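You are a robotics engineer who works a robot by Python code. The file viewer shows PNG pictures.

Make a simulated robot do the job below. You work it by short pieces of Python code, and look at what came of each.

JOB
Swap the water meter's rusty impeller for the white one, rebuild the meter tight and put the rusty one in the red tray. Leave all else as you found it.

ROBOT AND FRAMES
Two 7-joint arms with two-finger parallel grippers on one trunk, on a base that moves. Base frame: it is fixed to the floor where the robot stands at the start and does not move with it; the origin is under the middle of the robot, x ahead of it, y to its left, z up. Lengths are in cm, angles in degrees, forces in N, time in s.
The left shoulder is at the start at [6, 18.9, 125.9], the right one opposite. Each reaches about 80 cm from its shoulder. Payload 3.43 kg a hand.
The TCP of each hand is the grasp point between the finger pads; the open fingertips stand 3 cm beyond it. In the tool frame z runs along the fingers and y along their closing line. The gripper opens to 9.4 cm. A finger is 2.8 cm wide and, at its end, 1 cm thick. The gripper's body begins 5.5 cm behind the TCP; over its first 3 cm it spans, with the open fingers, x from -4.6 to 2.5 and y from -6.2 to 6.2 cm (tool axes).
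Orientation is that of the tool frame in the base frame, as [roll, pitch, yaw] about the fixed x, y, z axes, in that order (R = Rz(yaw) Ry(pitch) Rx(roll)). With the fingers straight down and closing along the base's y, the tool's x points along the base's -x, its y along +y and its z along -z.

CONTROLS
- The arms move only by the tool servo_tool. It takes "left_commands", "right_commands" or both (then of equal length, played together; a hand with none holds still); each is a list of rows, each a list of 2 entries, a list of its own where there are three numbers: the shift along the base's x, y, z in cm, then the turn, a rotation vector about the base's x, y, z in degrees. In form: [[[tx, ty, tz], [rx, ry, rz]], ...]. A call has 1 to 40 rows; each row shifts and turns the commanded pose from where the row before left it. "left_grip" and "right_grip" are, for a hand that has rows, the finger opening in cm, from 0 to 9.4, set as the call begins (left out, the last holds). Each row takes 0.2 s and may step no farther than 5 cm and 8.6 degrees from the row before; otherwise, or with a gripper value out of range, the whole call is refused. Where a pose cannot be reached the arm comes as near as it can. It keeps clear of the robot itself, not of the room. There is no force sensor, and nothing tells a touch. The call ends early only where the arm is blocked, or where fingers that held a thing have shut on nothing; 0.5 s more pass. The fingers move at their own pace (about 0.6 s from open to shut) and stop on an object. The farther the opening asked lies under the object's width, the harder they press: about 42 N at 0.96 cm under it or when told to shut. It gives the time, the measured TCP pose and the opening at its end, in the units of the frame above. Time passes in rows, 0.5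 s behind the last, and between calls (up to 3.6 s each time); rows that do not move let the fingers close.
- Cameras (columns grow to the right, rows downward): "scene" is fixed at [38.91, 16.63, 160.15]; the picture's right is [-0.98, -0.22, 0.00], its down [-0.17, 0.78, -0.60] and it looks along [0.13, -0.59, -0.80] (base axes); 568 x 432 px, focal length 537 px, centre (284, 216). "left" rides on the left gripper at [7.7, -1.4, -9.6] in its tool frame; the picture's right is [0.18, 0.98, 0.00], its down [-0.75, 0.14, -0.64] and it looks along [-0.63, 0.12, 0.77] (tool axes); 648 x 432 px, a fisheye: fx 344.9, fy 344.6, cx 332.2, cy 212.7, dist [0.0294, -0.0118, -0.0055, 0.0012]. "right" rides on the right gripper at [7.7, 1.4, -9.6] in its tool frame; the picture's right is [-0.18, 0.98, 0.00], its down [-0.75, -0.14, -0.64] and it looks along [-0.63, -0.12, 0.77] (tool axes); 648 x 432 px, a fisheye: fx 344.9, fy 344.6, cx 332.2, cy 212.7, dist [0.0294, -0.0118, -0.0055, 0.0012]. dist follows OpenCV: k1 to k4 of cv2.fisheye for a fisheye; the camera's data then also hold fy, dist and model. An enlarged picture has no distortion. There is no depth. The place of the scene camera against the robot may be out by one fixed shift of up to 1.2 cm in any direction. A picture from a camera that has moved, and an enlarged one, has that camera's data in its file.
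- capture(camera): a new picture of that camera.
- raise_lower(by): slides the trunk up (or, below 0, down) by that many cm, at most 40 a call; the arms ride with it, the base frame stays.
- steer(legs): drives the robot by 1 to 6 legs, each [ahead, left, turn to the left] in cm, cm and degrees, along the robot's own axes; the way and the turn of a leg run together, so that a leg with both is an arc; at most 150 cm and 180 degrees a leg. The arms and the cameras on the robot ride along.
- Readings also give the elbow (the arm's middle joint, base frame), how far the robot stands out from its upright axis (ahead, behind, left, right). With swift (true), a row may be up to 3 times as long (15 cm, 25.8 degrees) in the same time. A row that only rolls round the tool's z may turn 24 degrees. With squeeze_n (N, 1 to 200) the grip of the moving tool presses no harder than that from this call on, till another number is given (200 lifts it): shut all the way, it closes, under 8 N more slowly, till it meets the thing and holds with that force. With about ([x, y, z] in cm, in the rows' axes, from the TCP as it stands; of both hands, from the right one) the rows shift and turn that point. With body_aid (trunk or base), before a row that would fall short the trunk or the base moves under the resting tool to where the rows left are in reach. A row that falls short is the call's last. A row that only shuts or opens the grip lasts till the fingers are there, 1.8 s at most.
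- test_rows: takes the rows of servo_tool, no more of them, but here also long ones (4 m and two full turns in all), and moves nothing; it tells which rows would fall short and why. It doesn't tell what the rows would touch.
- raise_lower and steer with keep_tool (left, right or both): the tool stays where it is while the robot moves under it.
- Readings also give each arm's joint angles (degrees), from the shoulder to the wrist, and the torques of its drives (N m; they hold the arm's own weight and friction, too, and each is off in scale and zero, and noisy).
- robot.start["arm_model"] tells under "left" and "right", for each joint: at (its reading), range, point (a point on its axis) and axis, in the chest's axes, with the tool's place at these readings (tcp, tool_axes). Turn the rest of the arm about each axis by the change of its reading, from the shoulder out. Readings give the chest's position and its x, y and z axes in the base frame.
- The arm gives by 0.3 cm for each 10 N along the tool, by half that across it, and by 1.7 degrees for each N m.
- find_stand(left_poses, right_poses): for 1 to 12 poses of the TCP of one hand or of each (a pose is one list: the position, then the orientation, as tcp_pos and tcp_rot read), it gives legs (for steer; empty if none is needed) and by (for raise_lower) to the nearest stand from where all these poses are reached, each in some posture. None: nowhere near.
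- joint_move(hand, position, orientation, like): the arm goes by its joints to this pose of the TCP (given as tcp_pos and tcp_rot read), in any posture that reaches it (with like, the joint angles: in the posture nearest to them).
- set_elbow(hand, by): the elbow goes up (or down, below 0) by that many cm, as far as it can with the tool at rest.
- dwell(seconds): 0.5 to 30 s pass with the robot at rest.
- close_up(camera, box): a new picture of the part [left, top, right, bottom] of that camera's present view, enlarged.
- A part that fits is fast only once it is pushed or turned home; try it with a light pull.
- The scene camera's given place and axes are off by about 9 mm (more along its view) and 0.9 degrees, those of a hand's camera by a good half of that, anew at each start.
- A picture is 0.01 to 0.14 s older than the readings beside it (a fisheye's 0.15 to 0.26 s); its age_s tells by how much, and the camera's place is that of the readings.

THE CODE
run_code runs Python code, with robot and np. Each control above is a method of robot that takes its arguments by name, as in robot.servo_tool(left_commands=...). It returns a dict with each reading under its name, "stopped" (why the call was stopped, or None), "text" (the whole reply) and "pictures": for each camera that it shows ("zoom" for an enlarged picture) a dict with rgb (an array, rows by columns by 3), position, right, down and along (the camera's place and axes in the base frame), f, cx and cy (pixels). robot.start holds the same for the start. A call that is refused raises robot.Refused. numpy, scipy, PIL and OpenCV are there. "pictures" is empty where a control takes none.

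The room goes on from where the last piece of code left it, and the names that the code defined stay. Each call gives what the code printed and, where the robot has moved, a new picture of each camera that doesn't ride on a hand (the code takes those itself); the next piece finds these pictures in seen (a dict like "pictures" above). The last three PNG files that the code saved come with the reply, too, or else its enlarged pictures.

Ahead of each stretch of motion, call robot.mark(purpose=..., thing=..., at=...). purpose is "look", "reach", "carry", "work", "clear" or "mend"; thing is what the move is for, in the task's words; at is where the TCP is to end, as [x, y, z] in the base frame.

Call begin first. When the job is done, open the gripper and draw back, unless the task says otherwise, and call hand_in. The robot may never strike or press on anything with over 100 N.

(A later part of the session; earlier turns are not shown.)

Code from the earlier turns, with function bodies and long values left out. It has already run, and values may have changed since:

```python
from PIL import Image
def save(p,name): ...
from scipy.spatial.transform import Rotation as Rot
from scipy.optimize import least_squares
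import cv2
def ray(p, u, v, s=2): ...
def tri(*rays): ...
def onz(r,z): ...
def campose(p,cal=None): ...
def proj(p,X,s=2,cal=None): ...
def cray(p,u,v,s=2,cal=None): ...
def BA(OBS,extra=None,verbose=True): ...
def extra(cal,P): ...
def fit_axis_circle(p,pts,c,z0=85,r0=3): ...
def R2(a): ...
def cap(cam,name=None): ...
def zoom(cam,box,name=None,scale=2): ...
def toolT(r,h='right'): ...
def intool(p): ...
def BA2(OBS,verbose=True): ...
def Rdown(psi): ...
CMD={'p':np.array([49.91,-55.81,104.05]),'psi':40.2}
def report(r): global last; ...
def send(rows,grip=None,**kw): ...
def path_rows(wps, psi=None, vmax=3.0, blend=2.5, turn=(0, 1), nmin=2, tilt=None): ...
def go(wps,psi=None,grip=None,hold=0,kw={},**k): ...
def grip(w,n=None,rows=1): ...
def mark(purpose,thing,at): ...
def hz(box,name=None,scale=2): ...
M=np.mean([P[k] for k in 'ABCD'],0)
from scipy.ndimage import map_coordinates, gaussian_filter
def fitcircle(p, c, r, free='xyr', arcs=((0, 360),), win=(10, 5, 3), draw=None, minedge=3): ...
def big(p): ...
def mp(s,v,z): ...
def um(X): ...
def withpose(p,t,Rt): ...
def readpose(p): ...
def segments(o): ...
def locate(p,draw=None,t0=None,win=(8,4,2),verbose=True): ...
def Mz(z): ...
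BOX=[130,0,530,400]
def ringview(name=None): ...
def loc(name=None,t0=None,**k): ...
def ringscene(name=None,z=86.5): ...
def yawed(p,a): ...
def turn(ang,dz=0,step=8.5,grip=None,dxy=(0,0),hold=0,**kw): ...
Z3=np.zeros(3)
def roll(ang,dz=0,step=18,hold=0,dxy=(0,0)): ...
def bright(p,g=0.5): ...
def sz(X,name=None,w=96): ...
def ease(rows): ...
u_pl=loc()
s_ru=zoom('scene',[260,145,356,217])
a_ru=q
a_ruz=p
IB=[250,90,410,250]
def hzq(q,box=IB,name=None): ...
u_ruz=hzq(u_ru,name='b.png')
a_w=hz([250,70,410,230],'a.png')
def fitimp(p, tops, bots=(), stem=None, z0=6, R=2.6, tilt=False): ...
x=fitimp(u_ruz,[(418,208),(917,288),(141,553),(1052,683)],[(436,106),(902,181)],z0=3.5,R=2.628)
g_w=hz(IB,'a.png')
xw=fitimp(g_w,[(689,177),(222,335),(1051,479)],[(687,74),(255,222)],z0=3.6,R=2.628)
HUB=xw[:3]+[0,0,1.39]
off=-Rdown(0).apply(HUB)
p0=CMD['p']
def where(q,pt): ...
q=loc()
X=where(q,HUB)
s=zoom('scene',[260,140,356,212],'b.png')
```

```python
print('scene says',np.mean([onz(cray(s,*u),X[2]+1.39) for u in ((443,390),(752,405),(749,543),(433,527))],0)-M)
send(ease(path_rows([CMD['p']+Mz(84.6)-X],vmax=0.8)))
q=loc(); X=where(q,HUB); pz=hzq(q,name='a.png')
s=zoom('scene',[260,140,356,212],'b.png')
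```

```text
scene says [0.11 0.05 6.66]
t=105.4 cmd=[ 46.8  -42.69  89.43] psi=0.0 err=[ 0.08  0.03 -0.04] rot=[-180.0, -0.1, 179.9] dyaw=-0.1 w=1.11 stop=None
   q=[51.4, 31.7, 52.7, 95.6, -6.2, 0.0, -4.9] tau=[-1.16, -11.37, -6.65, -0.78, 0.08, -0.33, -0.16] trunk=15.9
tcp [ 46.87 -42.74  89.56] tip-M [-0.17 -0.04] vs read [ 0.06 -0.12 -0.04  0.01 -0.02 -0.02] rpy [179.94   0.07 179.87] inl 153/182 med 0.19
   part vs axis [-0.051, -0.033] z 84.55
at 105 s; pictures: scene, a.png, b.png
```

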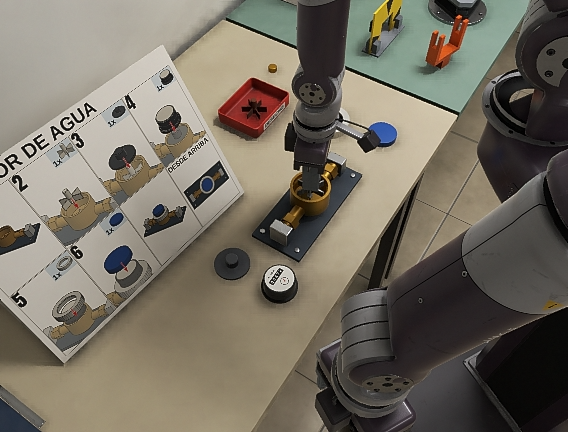

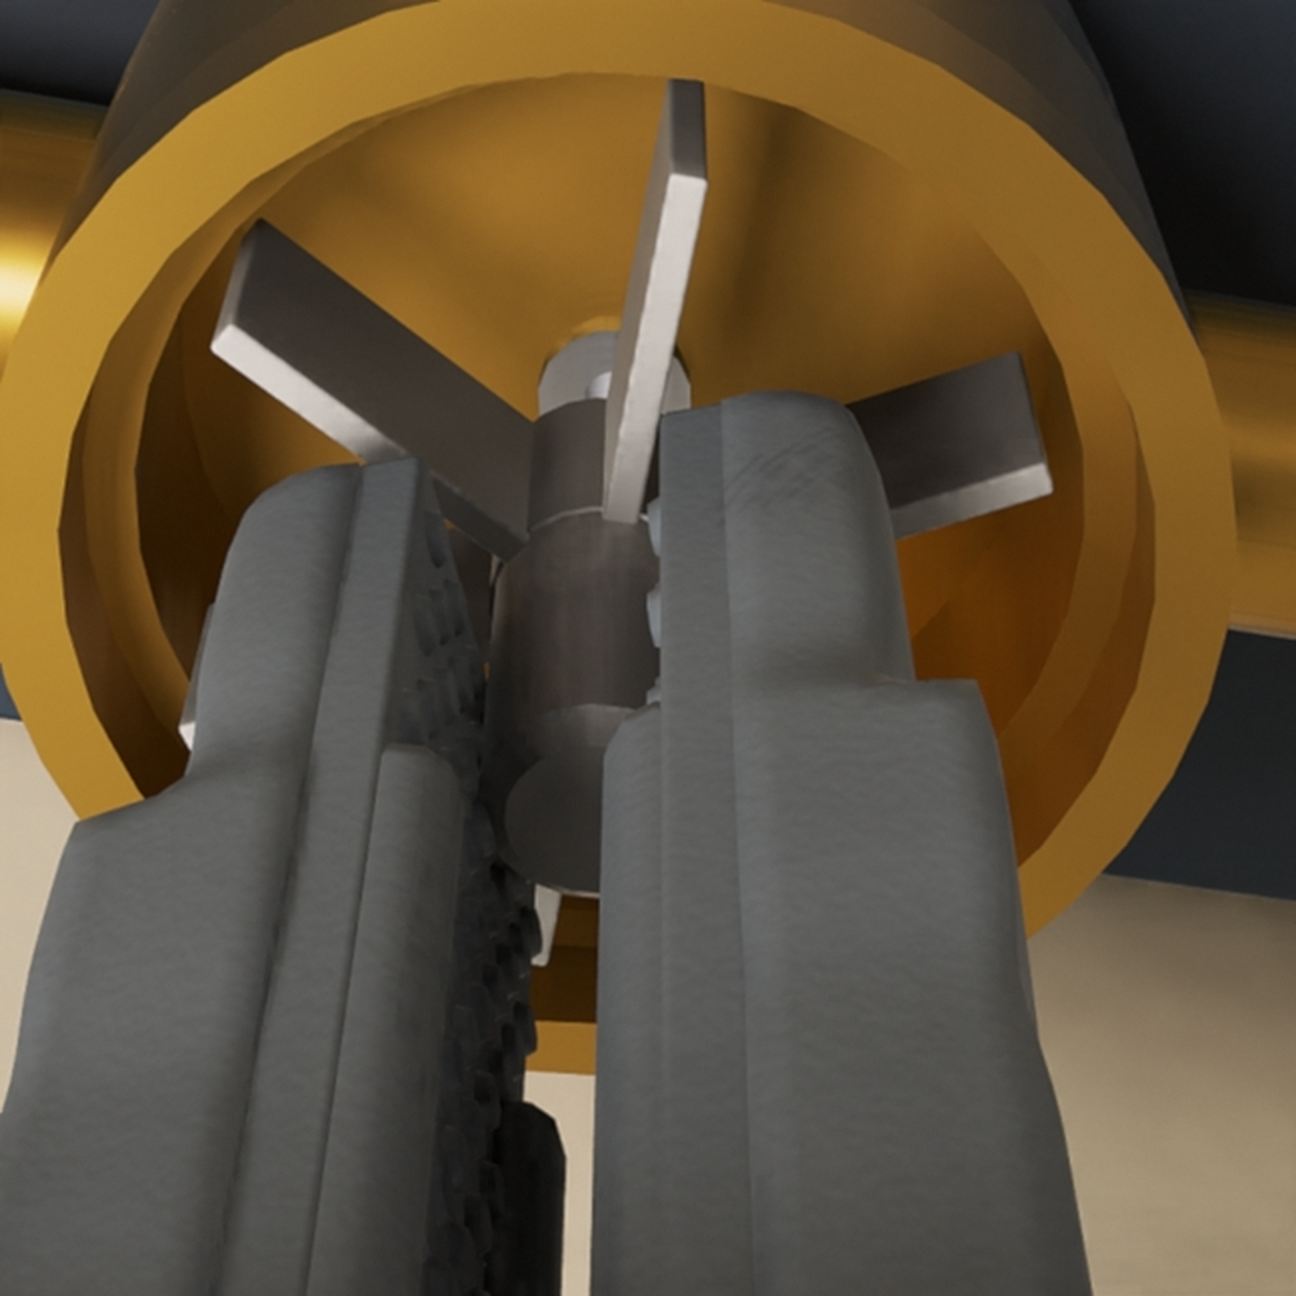

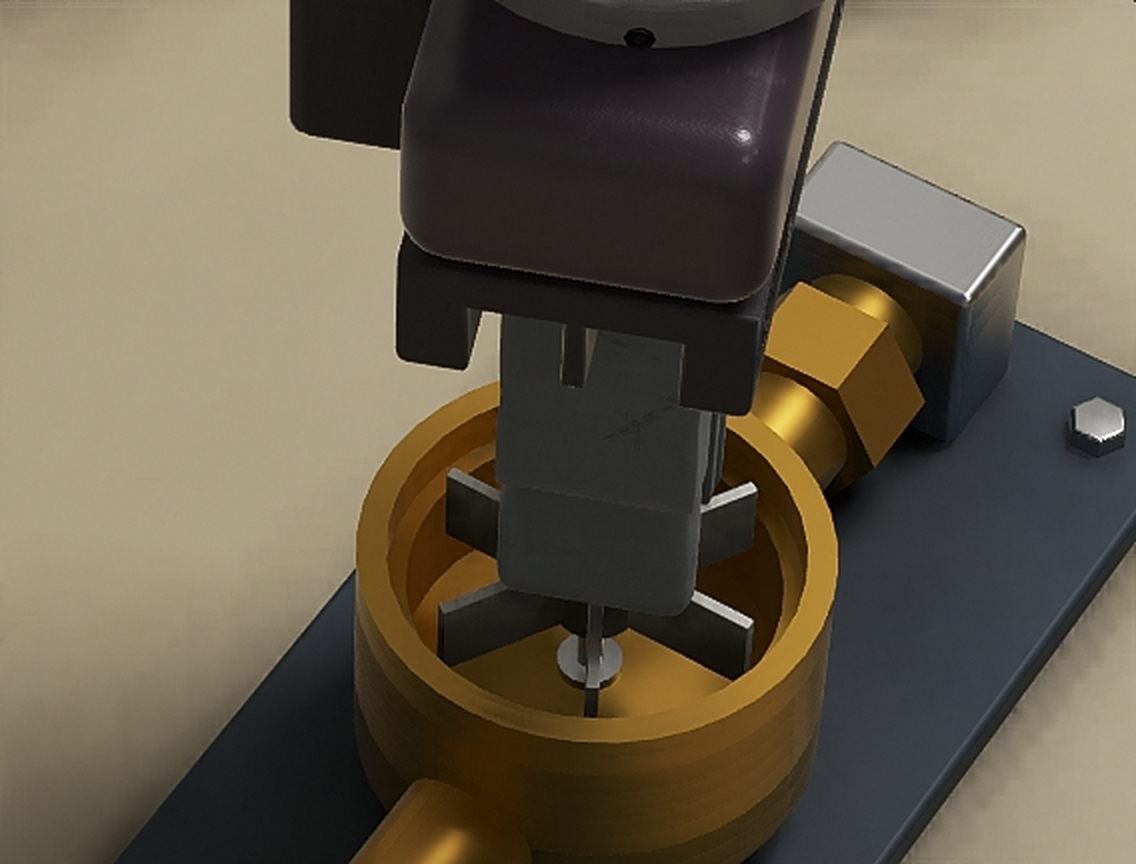

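```python
send([(np.array([0.03,0.015,-0.25]),Z3)]+[(np.array([0,0,-dz]),Z3) for dz in (0.35,0.35,0.3,0.1,0.02)])
q=loc(); X=where(q,HUB); pz=hzq(q,name='a.png')
s=zoom('scene',[260,140,356,212],'b.png')
```

```text
t=106.7 cmd=[ 46.83 -42.68  88.06] psi=0.0 err=[ 0.05 -0.08  0.11] rot=[180.0, 0.2, 179.9] dyaw=-0.1 w=1.11 stop=None
   q=[51.6, 32.8, 55.6, 91.9, -5.8, -0.6, -5.5] tau=[-1.05, -8.97, -4.29, 0.3, 0.02, 0.36, -0.21] trunk=16.3
tcp [ 46.84 -42.73  88.27] tip-M [-0.19 -0.04] vs read [-0.15 -0.08  0.06  0.02 -0.01 -0.05] rpy [179.98   0.35 179.89] inl 140/182 med 0.17
   part vs axis [-0.056, -0.031] z 83.26
at 107 s; pictures: scene, a.png, b.png
```

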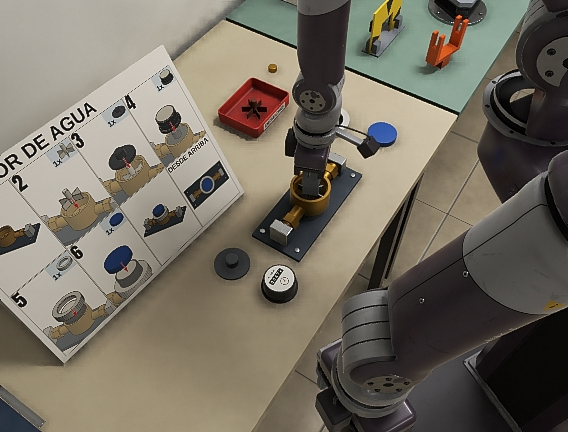

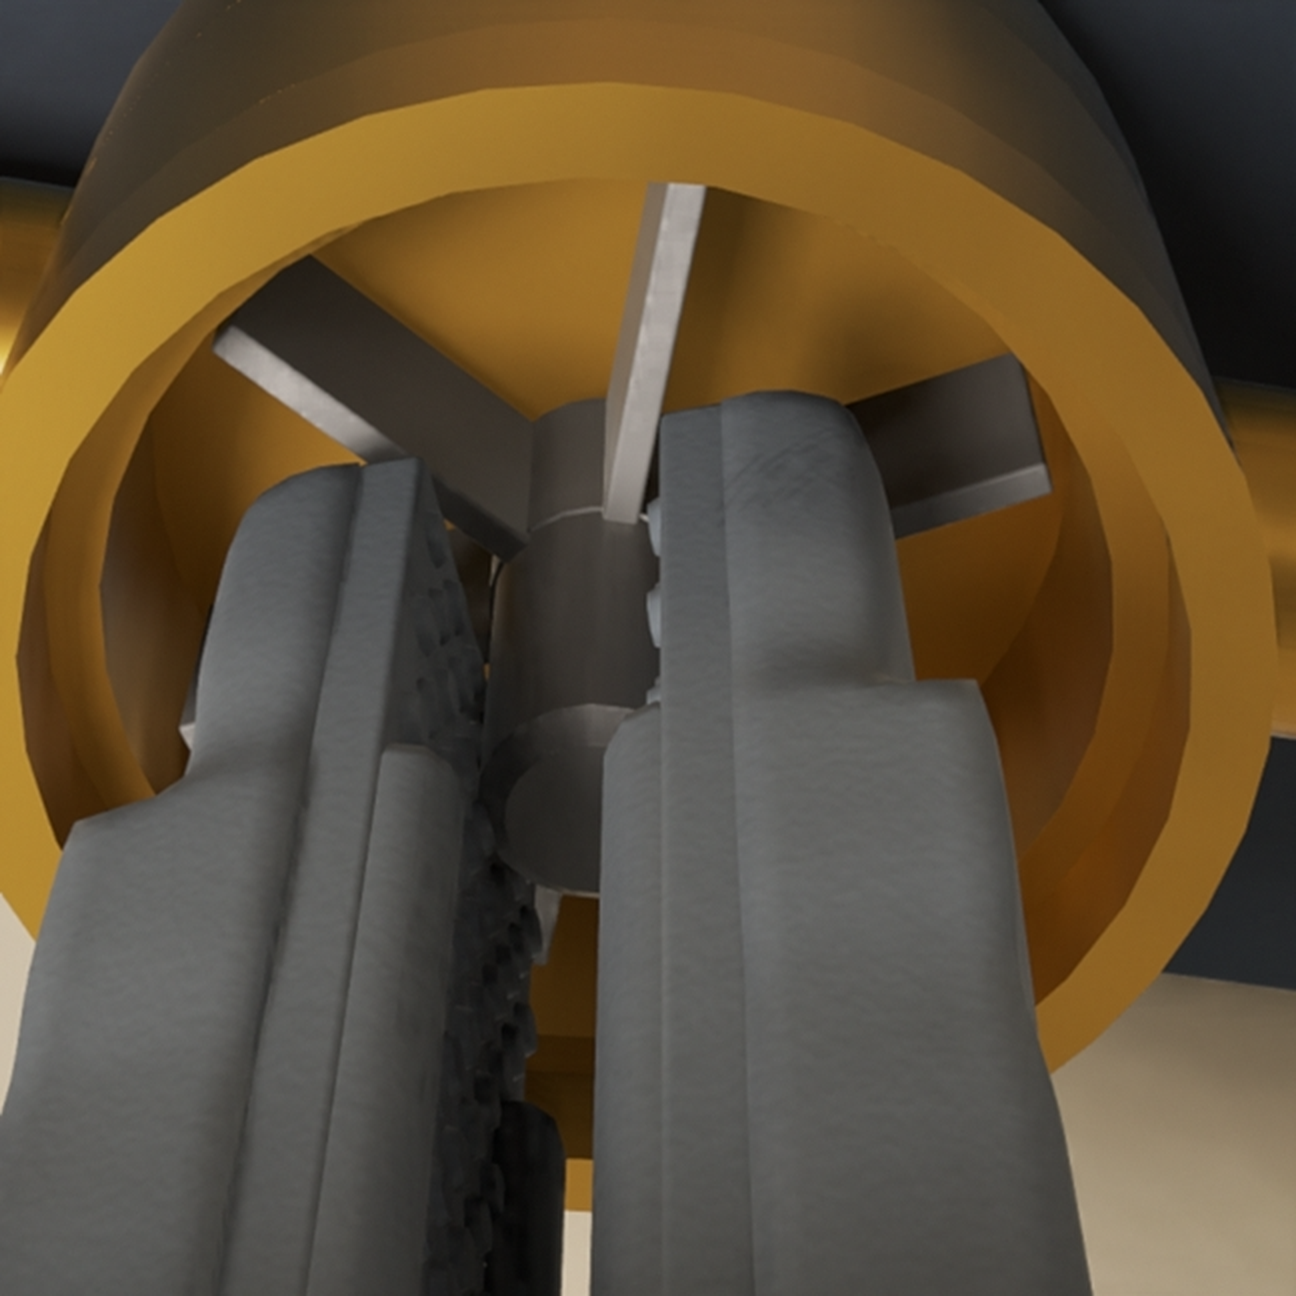

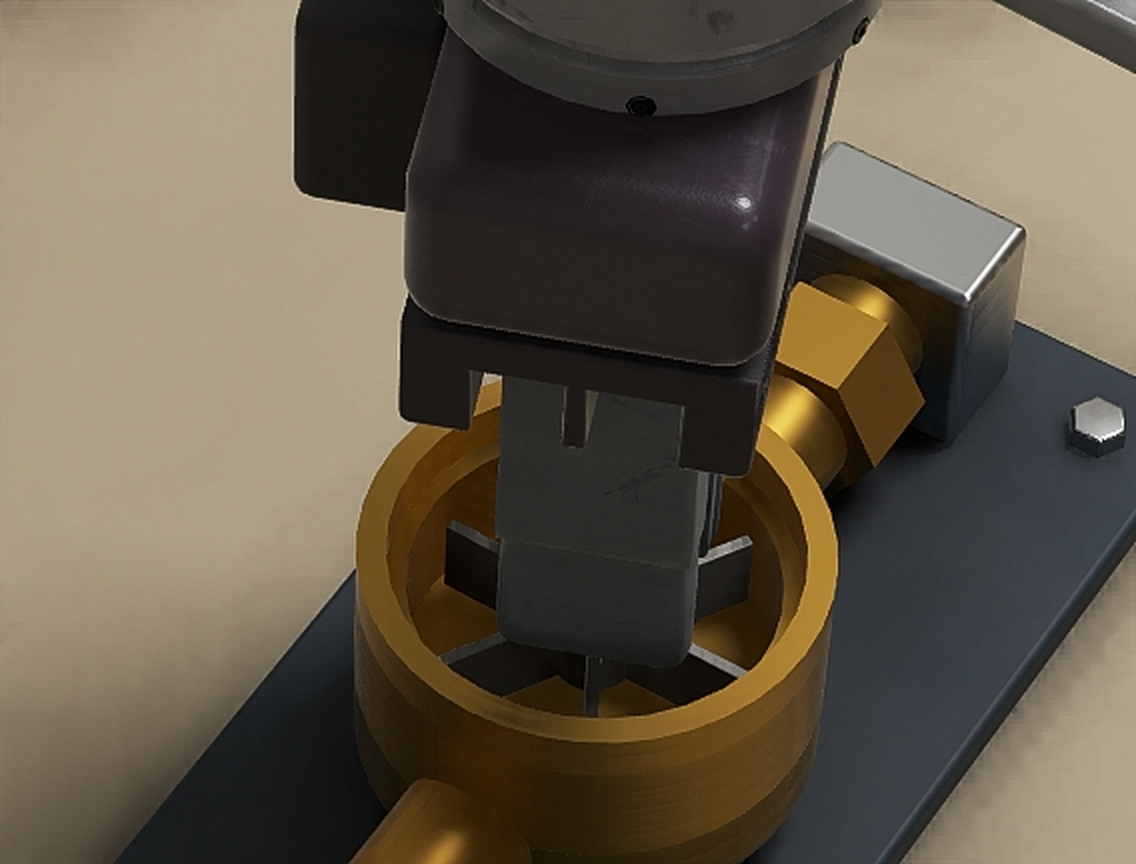

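```python
CMD['p']=CMD['p']+[0.07,-0.04,0.12]
mark('clear',"white impeller",Mz(92))
grip(2.4)
PLG=np.array([57.62,-27.5,83.9])
mark('reach',"water meter's black plate",PLG)
p0=CMD['p']
send(ease(path_rows([[p0[0],p0[1],93.5],[PLG[0],PLG[1],91],[PLG[0],PLG[1],86.2]],None,blend=3)))
p=hz(BOX); d=bright(p,.6); print(readpose(p)[0])
kp=fitcircle(intool(p),[0,0,5.64],3.09,'xyz',((-90,100),(165,200)),win=(8,4,2),draw=d); print(kp)
print(fitcircle(intool(p),kp[0][:3],1.1,'xy',((-65,65),),win=(4,3,2),minedge=1,draw=d))
Image.fromarray(d).save('a.png')
s_wh=zoom('scene',[260,145,356,217],'b.png')
print('rusty',fitcircle(s_ru,Mz(86.65),0.47,'xy',win=(3,2),minedge=1),'white',fitcircle(s_wh,Mz(86.65),0.47,'xy',win=(3,2),minedge=1))
```

```text
t=107.2 cmd=[ 46.9  -42.72  88.18] psi=0.0 err=[-0.16 -0.01 -0.09] rot=[180.0, 0.1, 179.9] dyaw=-0.1 w=2.43 stop=None
   q=[51.6, 32.9, 55.8, 91.8, -5.8, -0.7, -5.5] tau=[-0.56, -10.72, -6.86, -1.34, -0.09, -0.24, -0.22] trunk=16.3
t=110.0 cmd=[ 57.62 -27.5   86.2 ] psi=0.0 err=[-0.17  0.14 -0.14] rot=[180.0, 0.1, 179.9] dyaw=-0.1 w=2.43 stop=None
   q=[25.8, 54.8, 33.6, 76.9, -0.1, 14.4, 14.6] tau=[-0.78, -14.83, -8.12, -2.6, 0.03, -0.15, -0.16] trunk=16.3
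[ 57.46 -27.36  85.96]
(array([0.01, 0.06, 5.37, 3.09]), 'inl 75/113 med 0.36')
(array([-0.09, -0.02,  5.37,  1.1 ]), 'inl 62/65 med 0.19')
rusty (array([ 47.04, -42.71,  86.65,   0.47]), 'inl 131/180 med 0.21') white (array([ 47.  , -42.74,  86.65,   0.47]), 'inl 115/180 med 0.20')
at 110 s; pictures: scene, a.png, b.png
```

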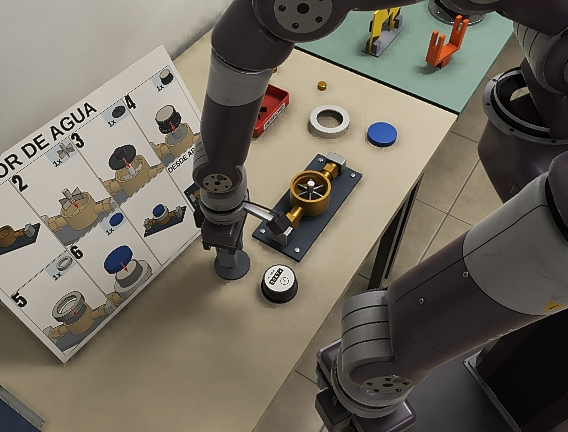

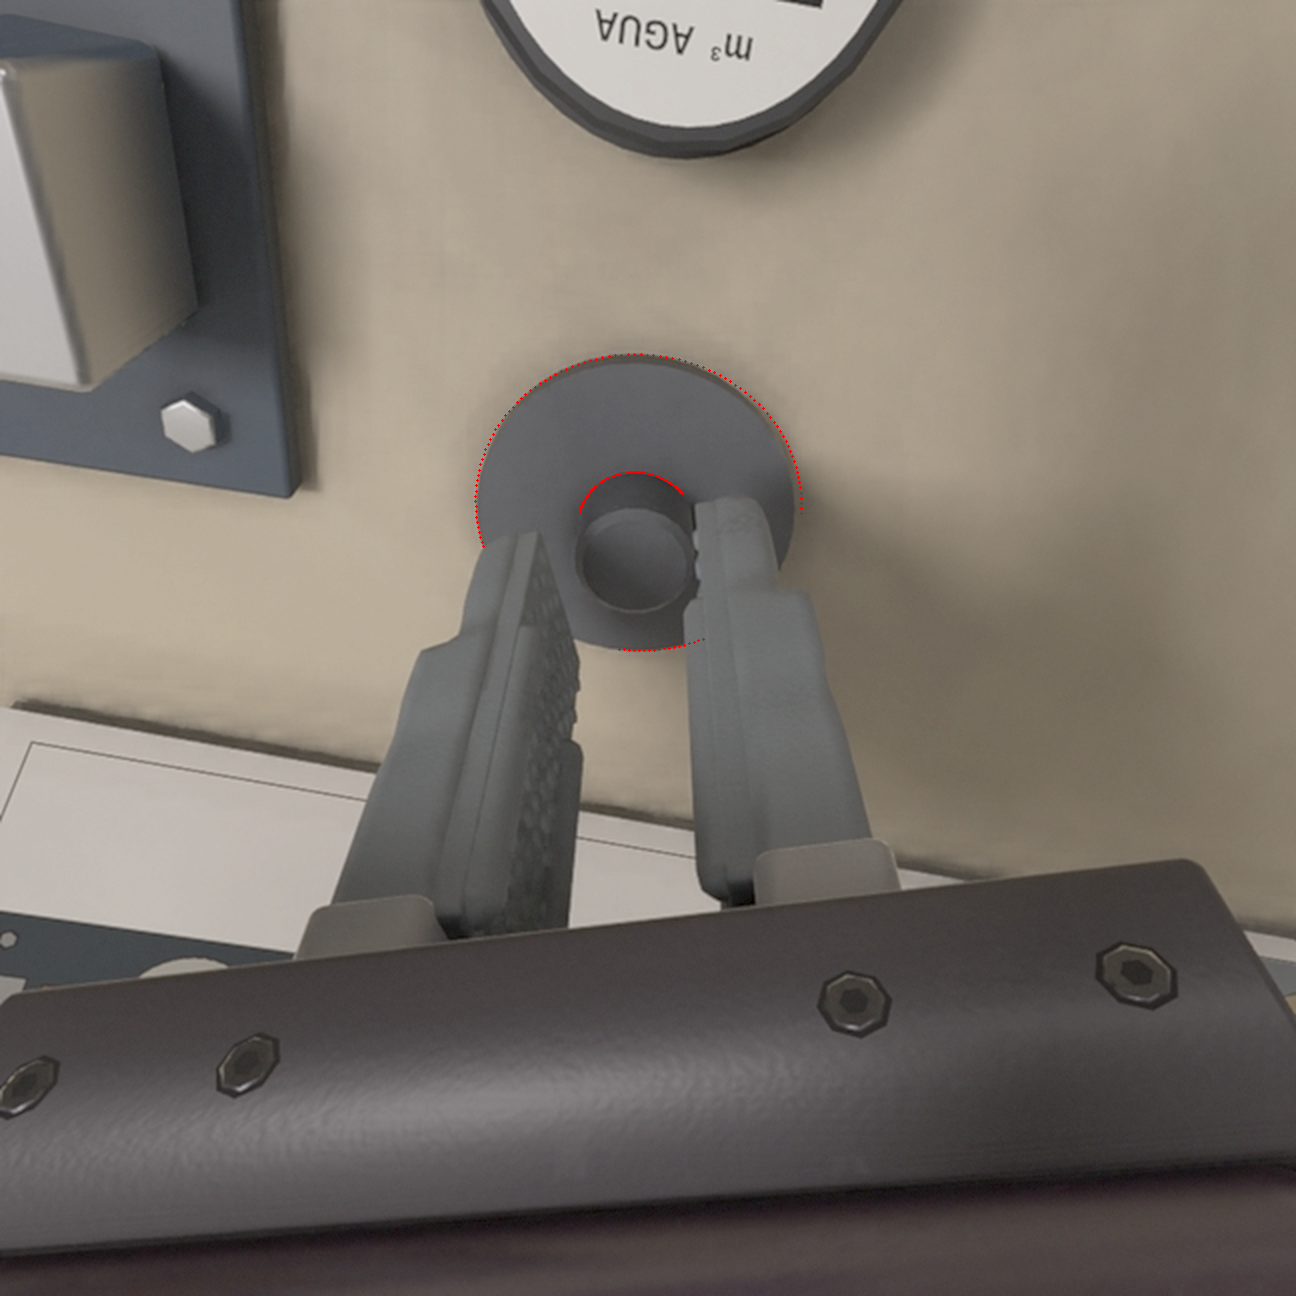

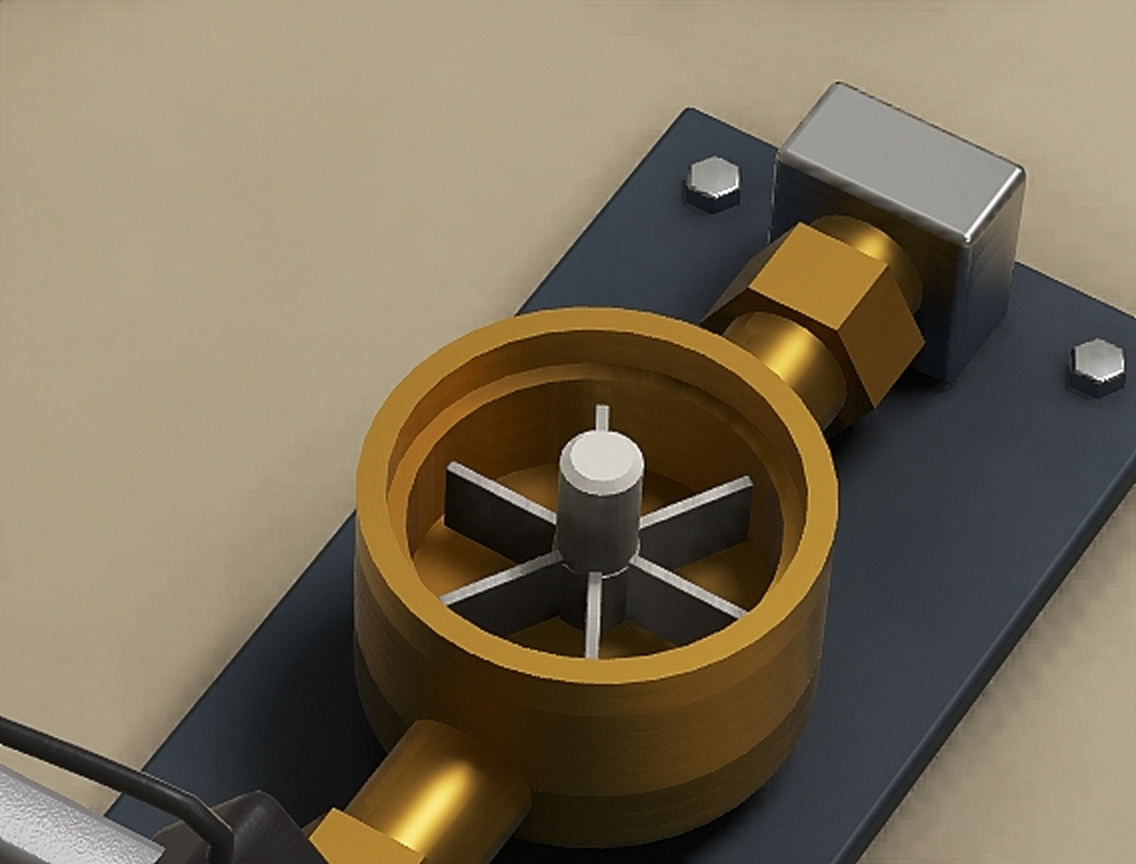

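```python
def fitmulti(p,c,circs,win=(6,3,2),draw=None,tilt=False,minedge=1.2,free=(0,1,2)):
    im=gaussian_filter(np.asarray(p['rgb'],float),(.8,.8,0)); H,W_=im.shape[:2]
    L=[];Tn=[]
    for dz,r,arcs in circs:
        a=np.radians(np.concatenate([np.arange(s,e,2.) for s,e in arcs])); L.append(np.c_[r*np.cos(a),r*np.sin(a),0*a+dz]); Tn.append(np.c_[-np.sin(a),np.cos(a),0*a])
    L=np.vstack(L);Tn=np.vstack(Tn); x=np.r_[c,0,0].astype(float); idx=list(free)+([3,4] if tilt else [])
    pts=lambda x,L=L: x[:3]+Rot.from_rotvec([x[3],x[4],0],degrees=True).apply(L)
    for w in win:
        uv=proj(p,pts(x),1); t=proj(p,pts(x,L+.01*Tn),1)-uv; n=np.c_[t[:,1],-t[:,0]]; n/=np.linalg.norm(n,axis=1)[:,None]
        s=np.arange(-w,w+.01,.1); Q=uv[:,None]+s[None,:,None]*n[:,None]
        prof=np.stack([map_coordinates(im[...,k],[Q[...,1]-.5,Q[...,0]-.5],order=3,mode='nearest') for k in range(3)],-1)
        g=np.linalg.norm(np.gradient(prof,.1,axis=1),axis=2); j=g.argmax(1)
        ok=(g.max(1)>minedge)&(j>0)&(j<len(s)-1)&(uv[:,0]>3)&(uv[:,0]<W_-3)&(uv[:,1]>3)&(uv[:,1]<H-3); E=uv+s[j][:,None]*n
        def f(y):
            z=x.copy(); z[idx]=y; return np.sum((proj(p,pts(z),1)-E)*n,1)[ok]
        sol=least_squares(f,x[idx],loss='cauchy',f_scale=max(.4,w/6)); x[idx]=sol.x
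    if draw is not None:
        for q in proj(p,pts(x),2): cv2.circle(draw,(int(q[0]),int(q[1])),1,(255,0,0),-1)
    print('  fit',x.round(3).tolist(),f"inl {int((np.abs(sol.fun)<.7).sum())}/{len(L)} med {np.median(np.abs(sol.fun)):.2f}")
    return x
PLATE=[(0.5,3.09,((-55,70),)),(0,3.09,((-85,-68),(85,100),(165,195))),(0,1.1,((-55,55),))]
fitmulti(intool(u_pl),[0,0,3.34],PLATE)
kp=fitmulti(intool(p),[-.15,-.03,5.55],PLATE)
dlt=Rdown(0).apply(kp[:3]-[0,0,3.42]); print(dlt)
assert abs(dlt[2]+2.1)<.3
go([CMD['p']+dlt],grip=3.5,vmax=0.8)
grip(0,20)
p=hz(BOX); d=bright(p,.6); PT=fitmulti(intool(p),[0,0,3.42],PLATE,draw=d); Image.fromarray(d).save('a.png')
```

```text
fit [0.009, -0.01, 3.323, 0.0, 0.0] inl 138/150 med 0.11
  fit [-0.223, -0.057, 5.665, 0.0, 0.0] inl 141/150 med 0.10
[ 0.22 -0.06 -2.24]
t=111.3 cmd=[ 57.84 -27.56  83.96] psi=0.0 err=[-0.17 -0.01 -0.32] rot=[-179.9, 0.0, 179.9] dyaw=-0.1 w=3.53 stop=None
   q=[26.0, 59.6, 33.0, 73.1, 0.0, 14.2, 14.2] tau=[-0.48, -14.98, -7.83, -2.38, -0.05, -0.33, -0.17] trunk=16.3
t=113.1 cmd=[ 57.84 -27.56  83.96] psi=0.0 err=[-0.16 -0.02 -0.3 ] rot=[180.0, 0.0, 179.9] dyaw=-0.1 w=2.05 stop=None
   q=[26.1, 59.5, 33.0, 73.1, 0.5, 14.1, 13.7] tau=[-1.27, -14.81, -7.43, -2.27, -0.05, -0.24, -0.16] trunk=16.3
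  fit [0.16, -0.007, 3.357, 0.0, 0.0] inl 140/150 med 0.10
at 113 s; pictures: scene, a.png
```

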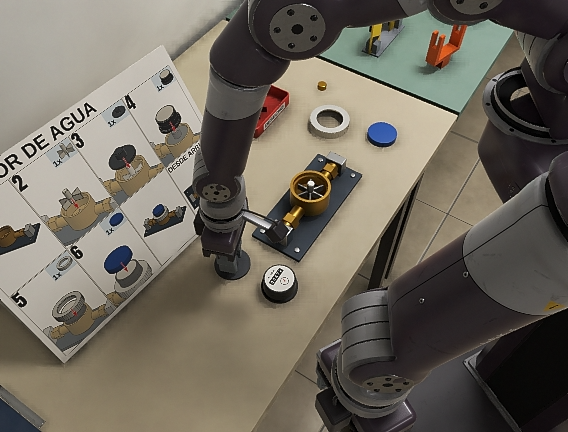

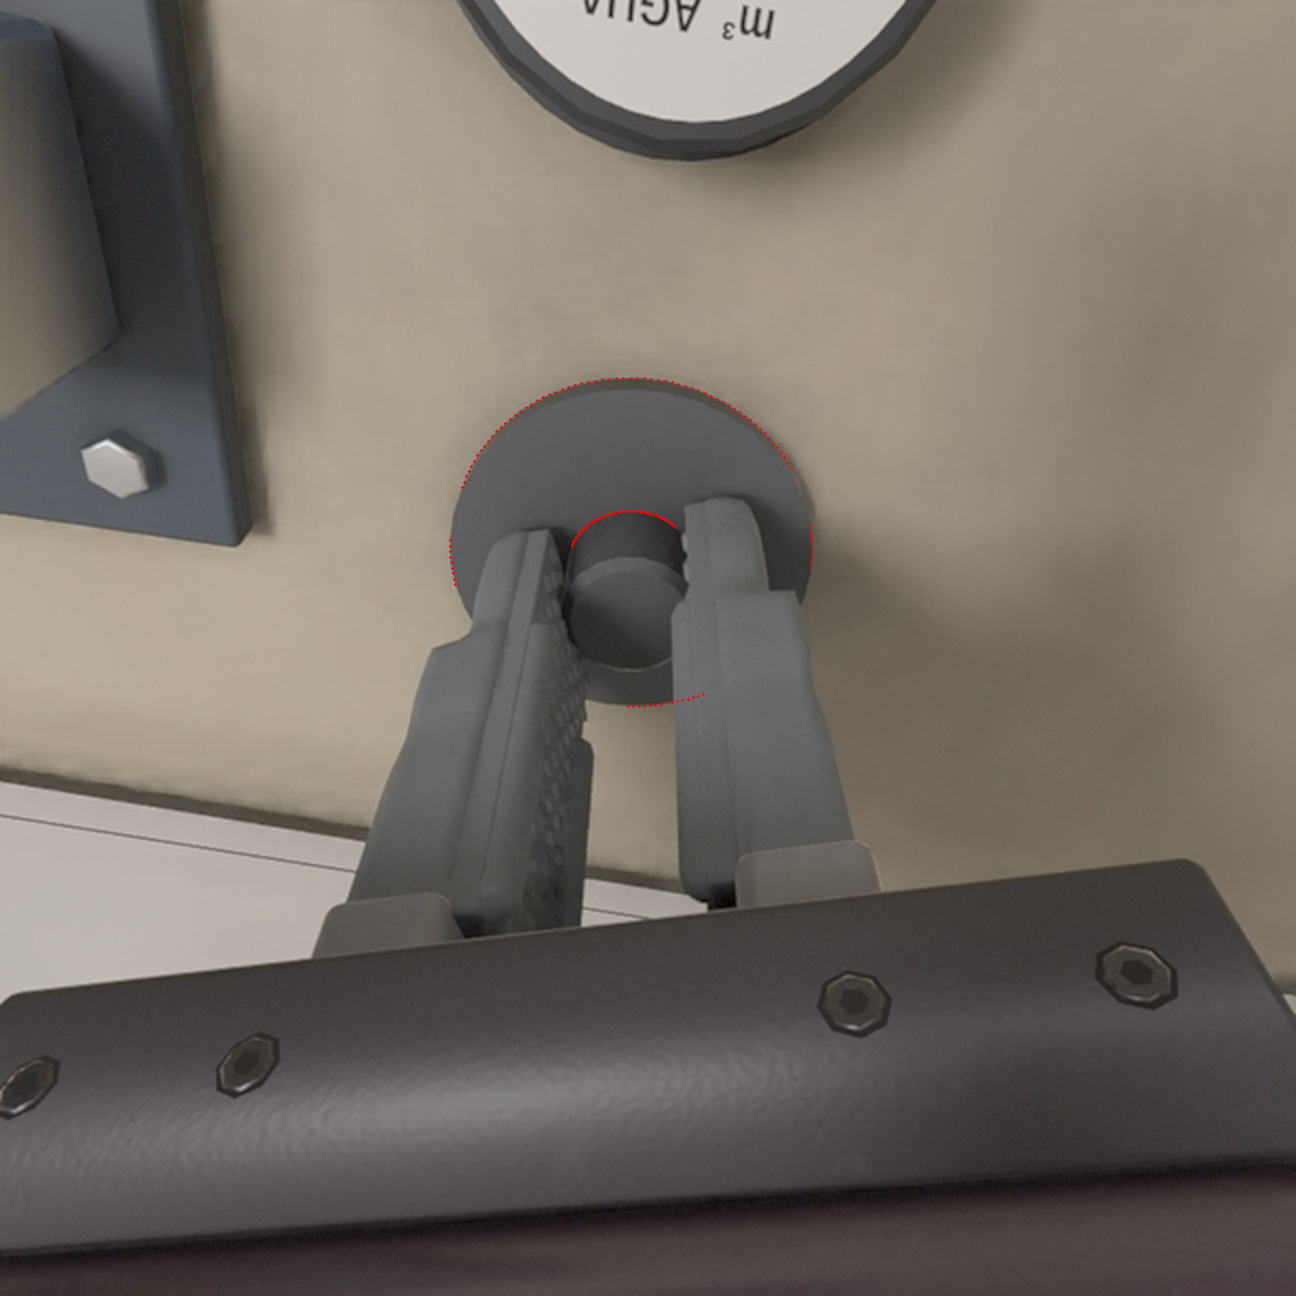

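```python
CMD['p']=CMD['p']+[-0.08,0,-0.12]
PB=PT[:3]+[0,0,.5]; off=-Rdown(0).apply(PB); p0=CMD['p']
mark('carry',"water meter's black plate",Mz(85.02)+off)
send(ease(path_rows([[p0[0],p0[1],92],Mz(90)+off,Mz(87.0)+off],None,blend=3,vmax=3)))
q=loc(); d=bright(q,.6); PT=fitmulti(intool(q),PT[:3],PLATE,draw=d,win=(3,2)); PB=PT[:3]+[0,0,.5]; X=where(q,PB); Image.fromarray(d).save('a.png')
s=zoom('scene',[260,140,356,212],'b.png'); print(fitcircle(s,X+[0,0,.5],3.09,'xy',((-50,10),(180,235)),win=(4,3,2)))
```

```text
t=116.1 cmd=[ 47.21 -42.69  90.86] psi=0.0 err=[-0.03  0.06  0.06] rot=[-179.9, 0.0, 180.0] dyaw=0.0 w=2.05 stop=None
   q=[51.2, 32.2, 48.5, 99.2, 2.0, 0.1, -12.9] tau=[-0.77, -10.87, -6.93, -1.17, 0.09, -0.25, -0.2] trunk=16.3
tcp [ 47.14 -42.57  91.01] tip-M [0.1  0.13] vs read [-0.04 -0.09  0.07 -0.01 -0.02  0.01] rpy [179.96   0.08 179.95] inl 154/182 med 0.16
  fit [0.175, -0.004, 3.323, 0.0, 0.0] inl 130/150 med 0.12
   part vs axis [-0.075, 0.124] z 87.19
(array([ 46.92, -42.52,  87.69,   3.09]), 'inl 51/58 med 0.19')
at 116 s; pictures: scene, a.png, b.png
```

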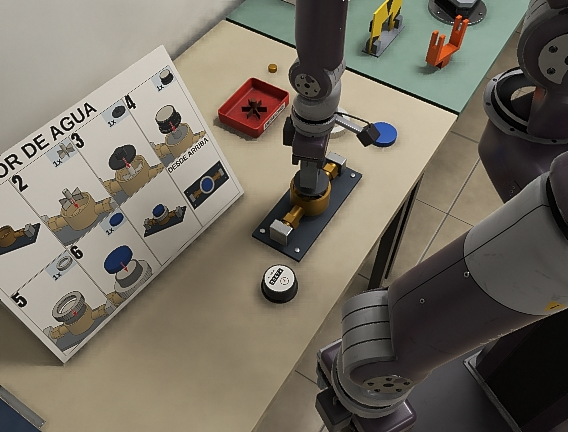

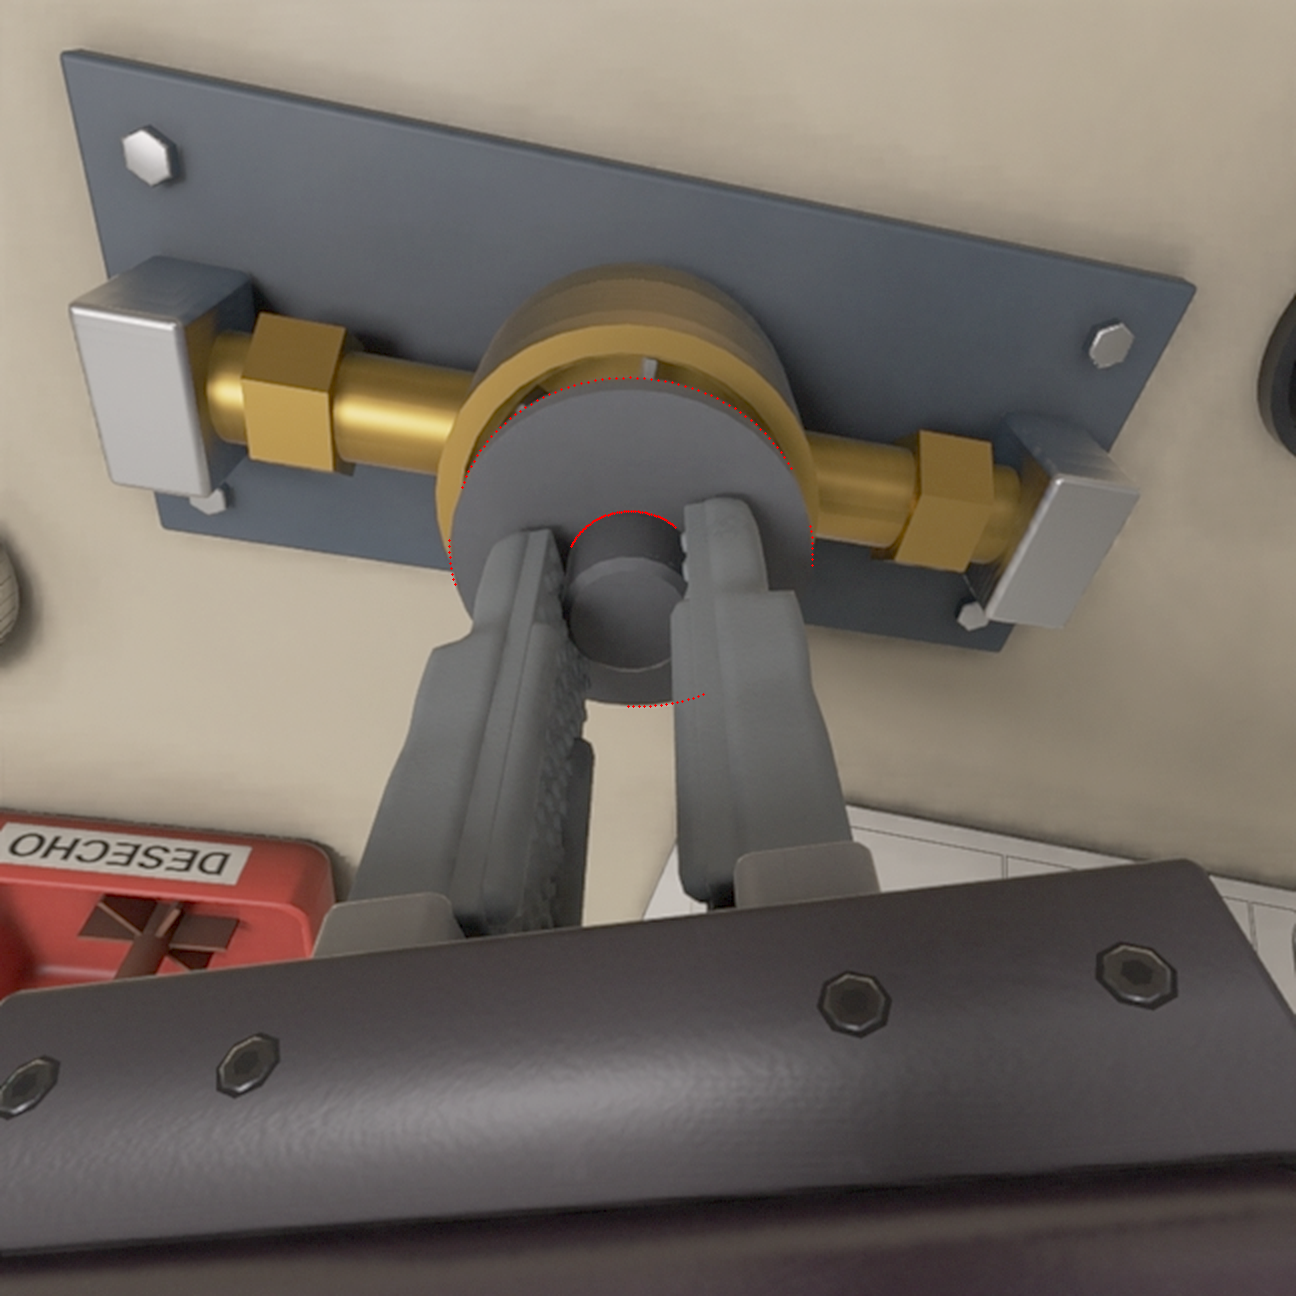

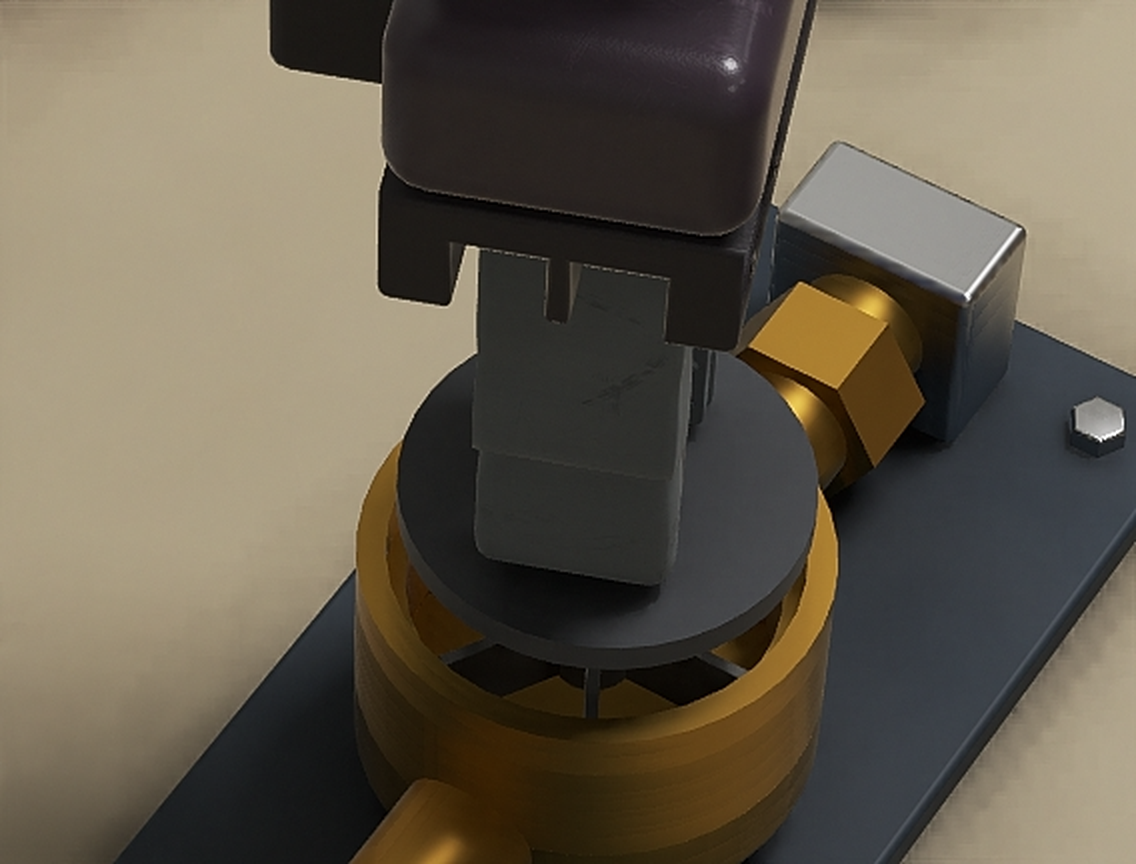

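```python
send([(np.array([0.11,-0.125,-0.25]),Z3)]+[(np.array([0,0,-dz]),Z3) for dz in (0.35,0.35,0.13,0.02)])
q=loc(); d=bright(q,.6); fitmulti(intool(q),PT[:3],PLATE,draw=d,win=(3,2)); X=where(q,PB); Image.fromarray(d).save('a.png')
s=zoom('scene',[260,140,356,212],'b.png'); print(fitcircle(s,X+[0,0,.5],3.09,'xy',((-50,10),(180,235)),win=(4,3,2))[0][:3]-M)
```

```text
t=117.5 cmd=[ 47.32 -42.81  89.76] psi=0.0 err=[ 0.02  0.14 -0.12] rot=[180.0, 0.0, 179.9] dyaw=-0.1 w=2.05 stop=None
   q=[51.4, 39.2, 41.3, 102.3, -2.7, -2.9, -8.5] tau=[-0.55, -10.93, -6.71, -1.1, -0.05, -0.31, -0.19] trunk=15.9
tcp [ 47.33 -42.69  89.84] tip-M [0.28 0.01] vs read [-0.02 -0.07 -0.03  0.01 -0.03 -0.01] rpy [179.96   0.04 179.87] inl 142/182 med 0.19
  fit [0.172, -0.004, 3.331, 0.0, 0.0] inl 136/150 med 0.13
   part vs axis [0.11, 0.008] z 86.02
[0.04 0.03 5.32]
at 117 s; pictures: scene, a.png, b.png
```

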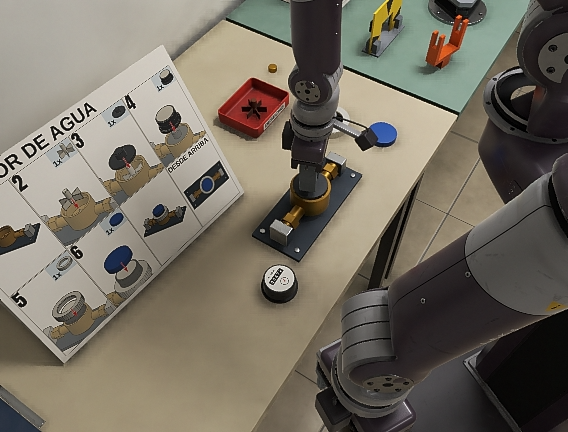

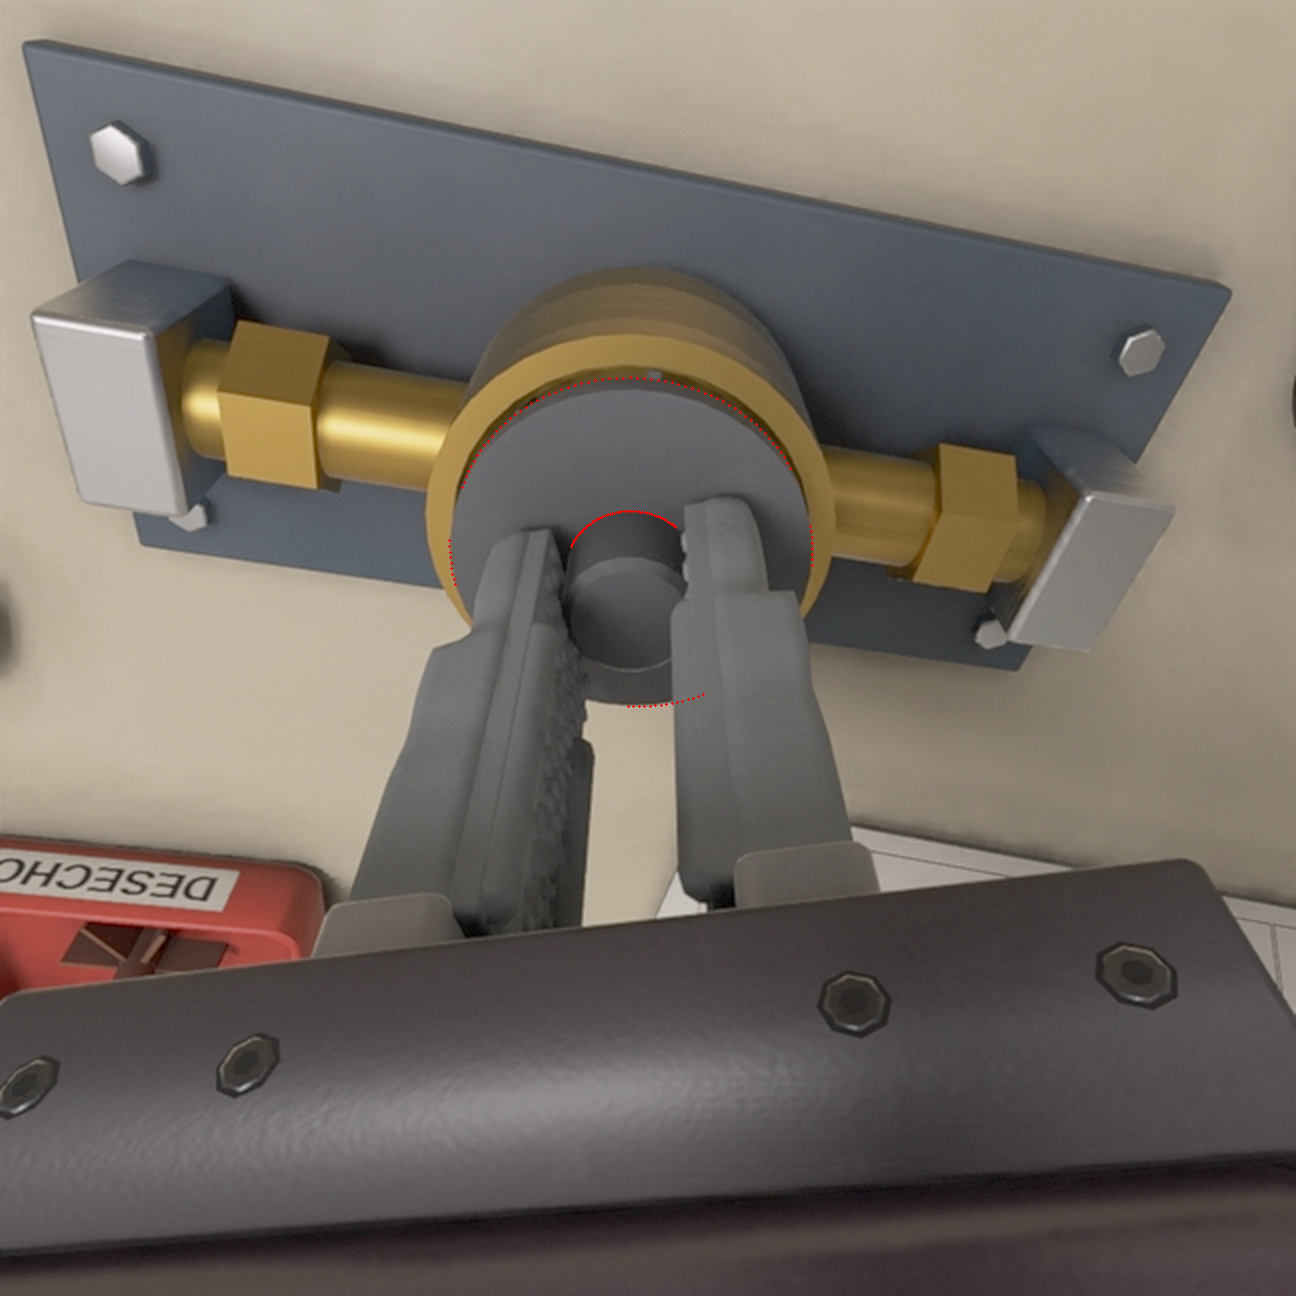

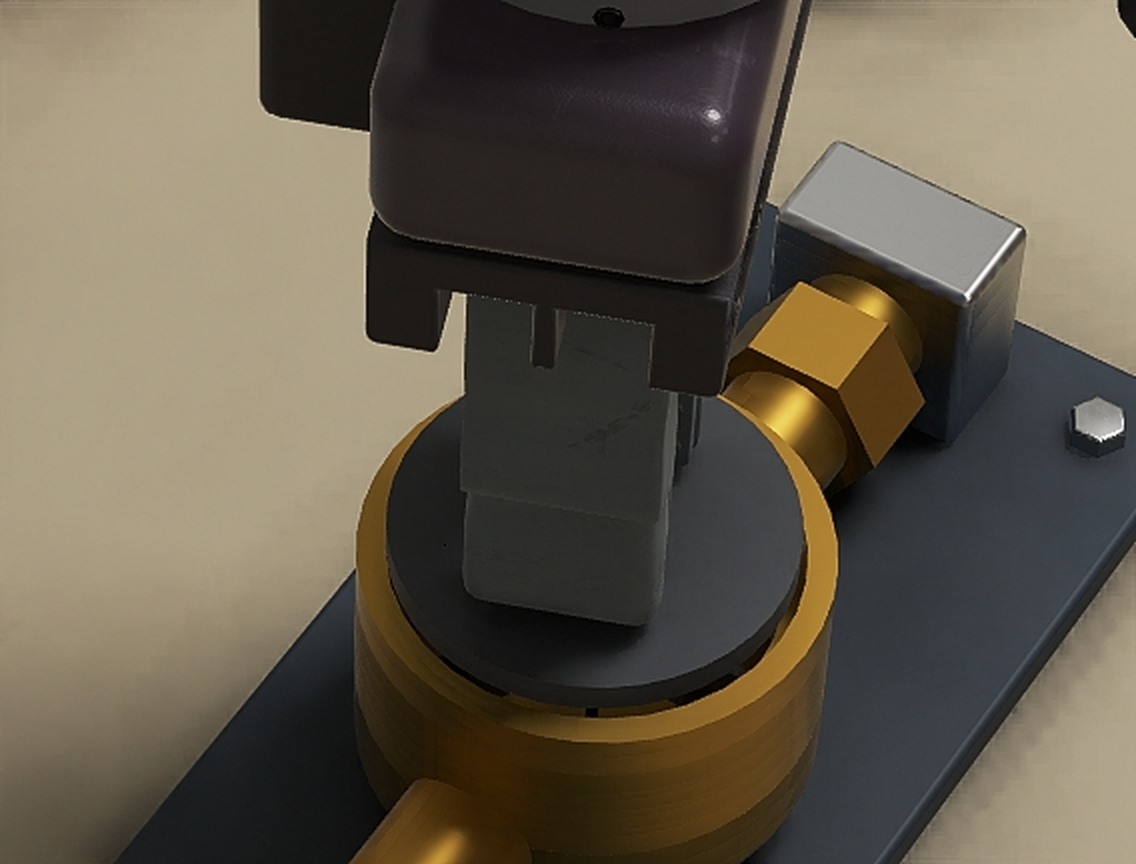

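```python
send([(np.array([-0.055,-0.008,-0.08]),Z3)]+[(np.array([0,0,-dz]),Z3) for dz in (0.2,0.3,0.3,0.13,0.02)])
q=loc(); d=bright(q,.6); PT2=fitmulti(intool(q),PT[:3],PLATE,draw=d,win=(3,2)); X=where(q,PB); Image.fromarray(d).save('a.png')
s=zoom('scene',[260,140,356,212],'b.png')
```

```text
t=118.8 cmd=[ 47.26 -42.82  88.73] psi=0.0 err=[0.01 0.14 0.02] rot=[179.8, 0.1, 179.9] dyaw=-0.1 w=2.05 stop=None
   q=[51.7, 41.0, 41.7, 100.9, -2.8, -3.6, -8.6] tau=[-0.21, -9.79, -6.0, -0.43, 0.1, -0.24, -0.23] trunk=15.9
tcp [ 47.33 -42.77  88.86] tip-M [ 0.29 -0.06] vs read [-0.14 -0.08  0.01  0.01 -0.02 -0.02] rpy [179.81   0.18 179.93] inl 147/182 med 0.19
  fit [0.181, 0.003, 3.299, 0.0, 0.0] inl 69/150 med 0.13
   part vs axis [0.122, -0.064] z 85.04
at 119 s; pictures: scene, a.png, b.png
```

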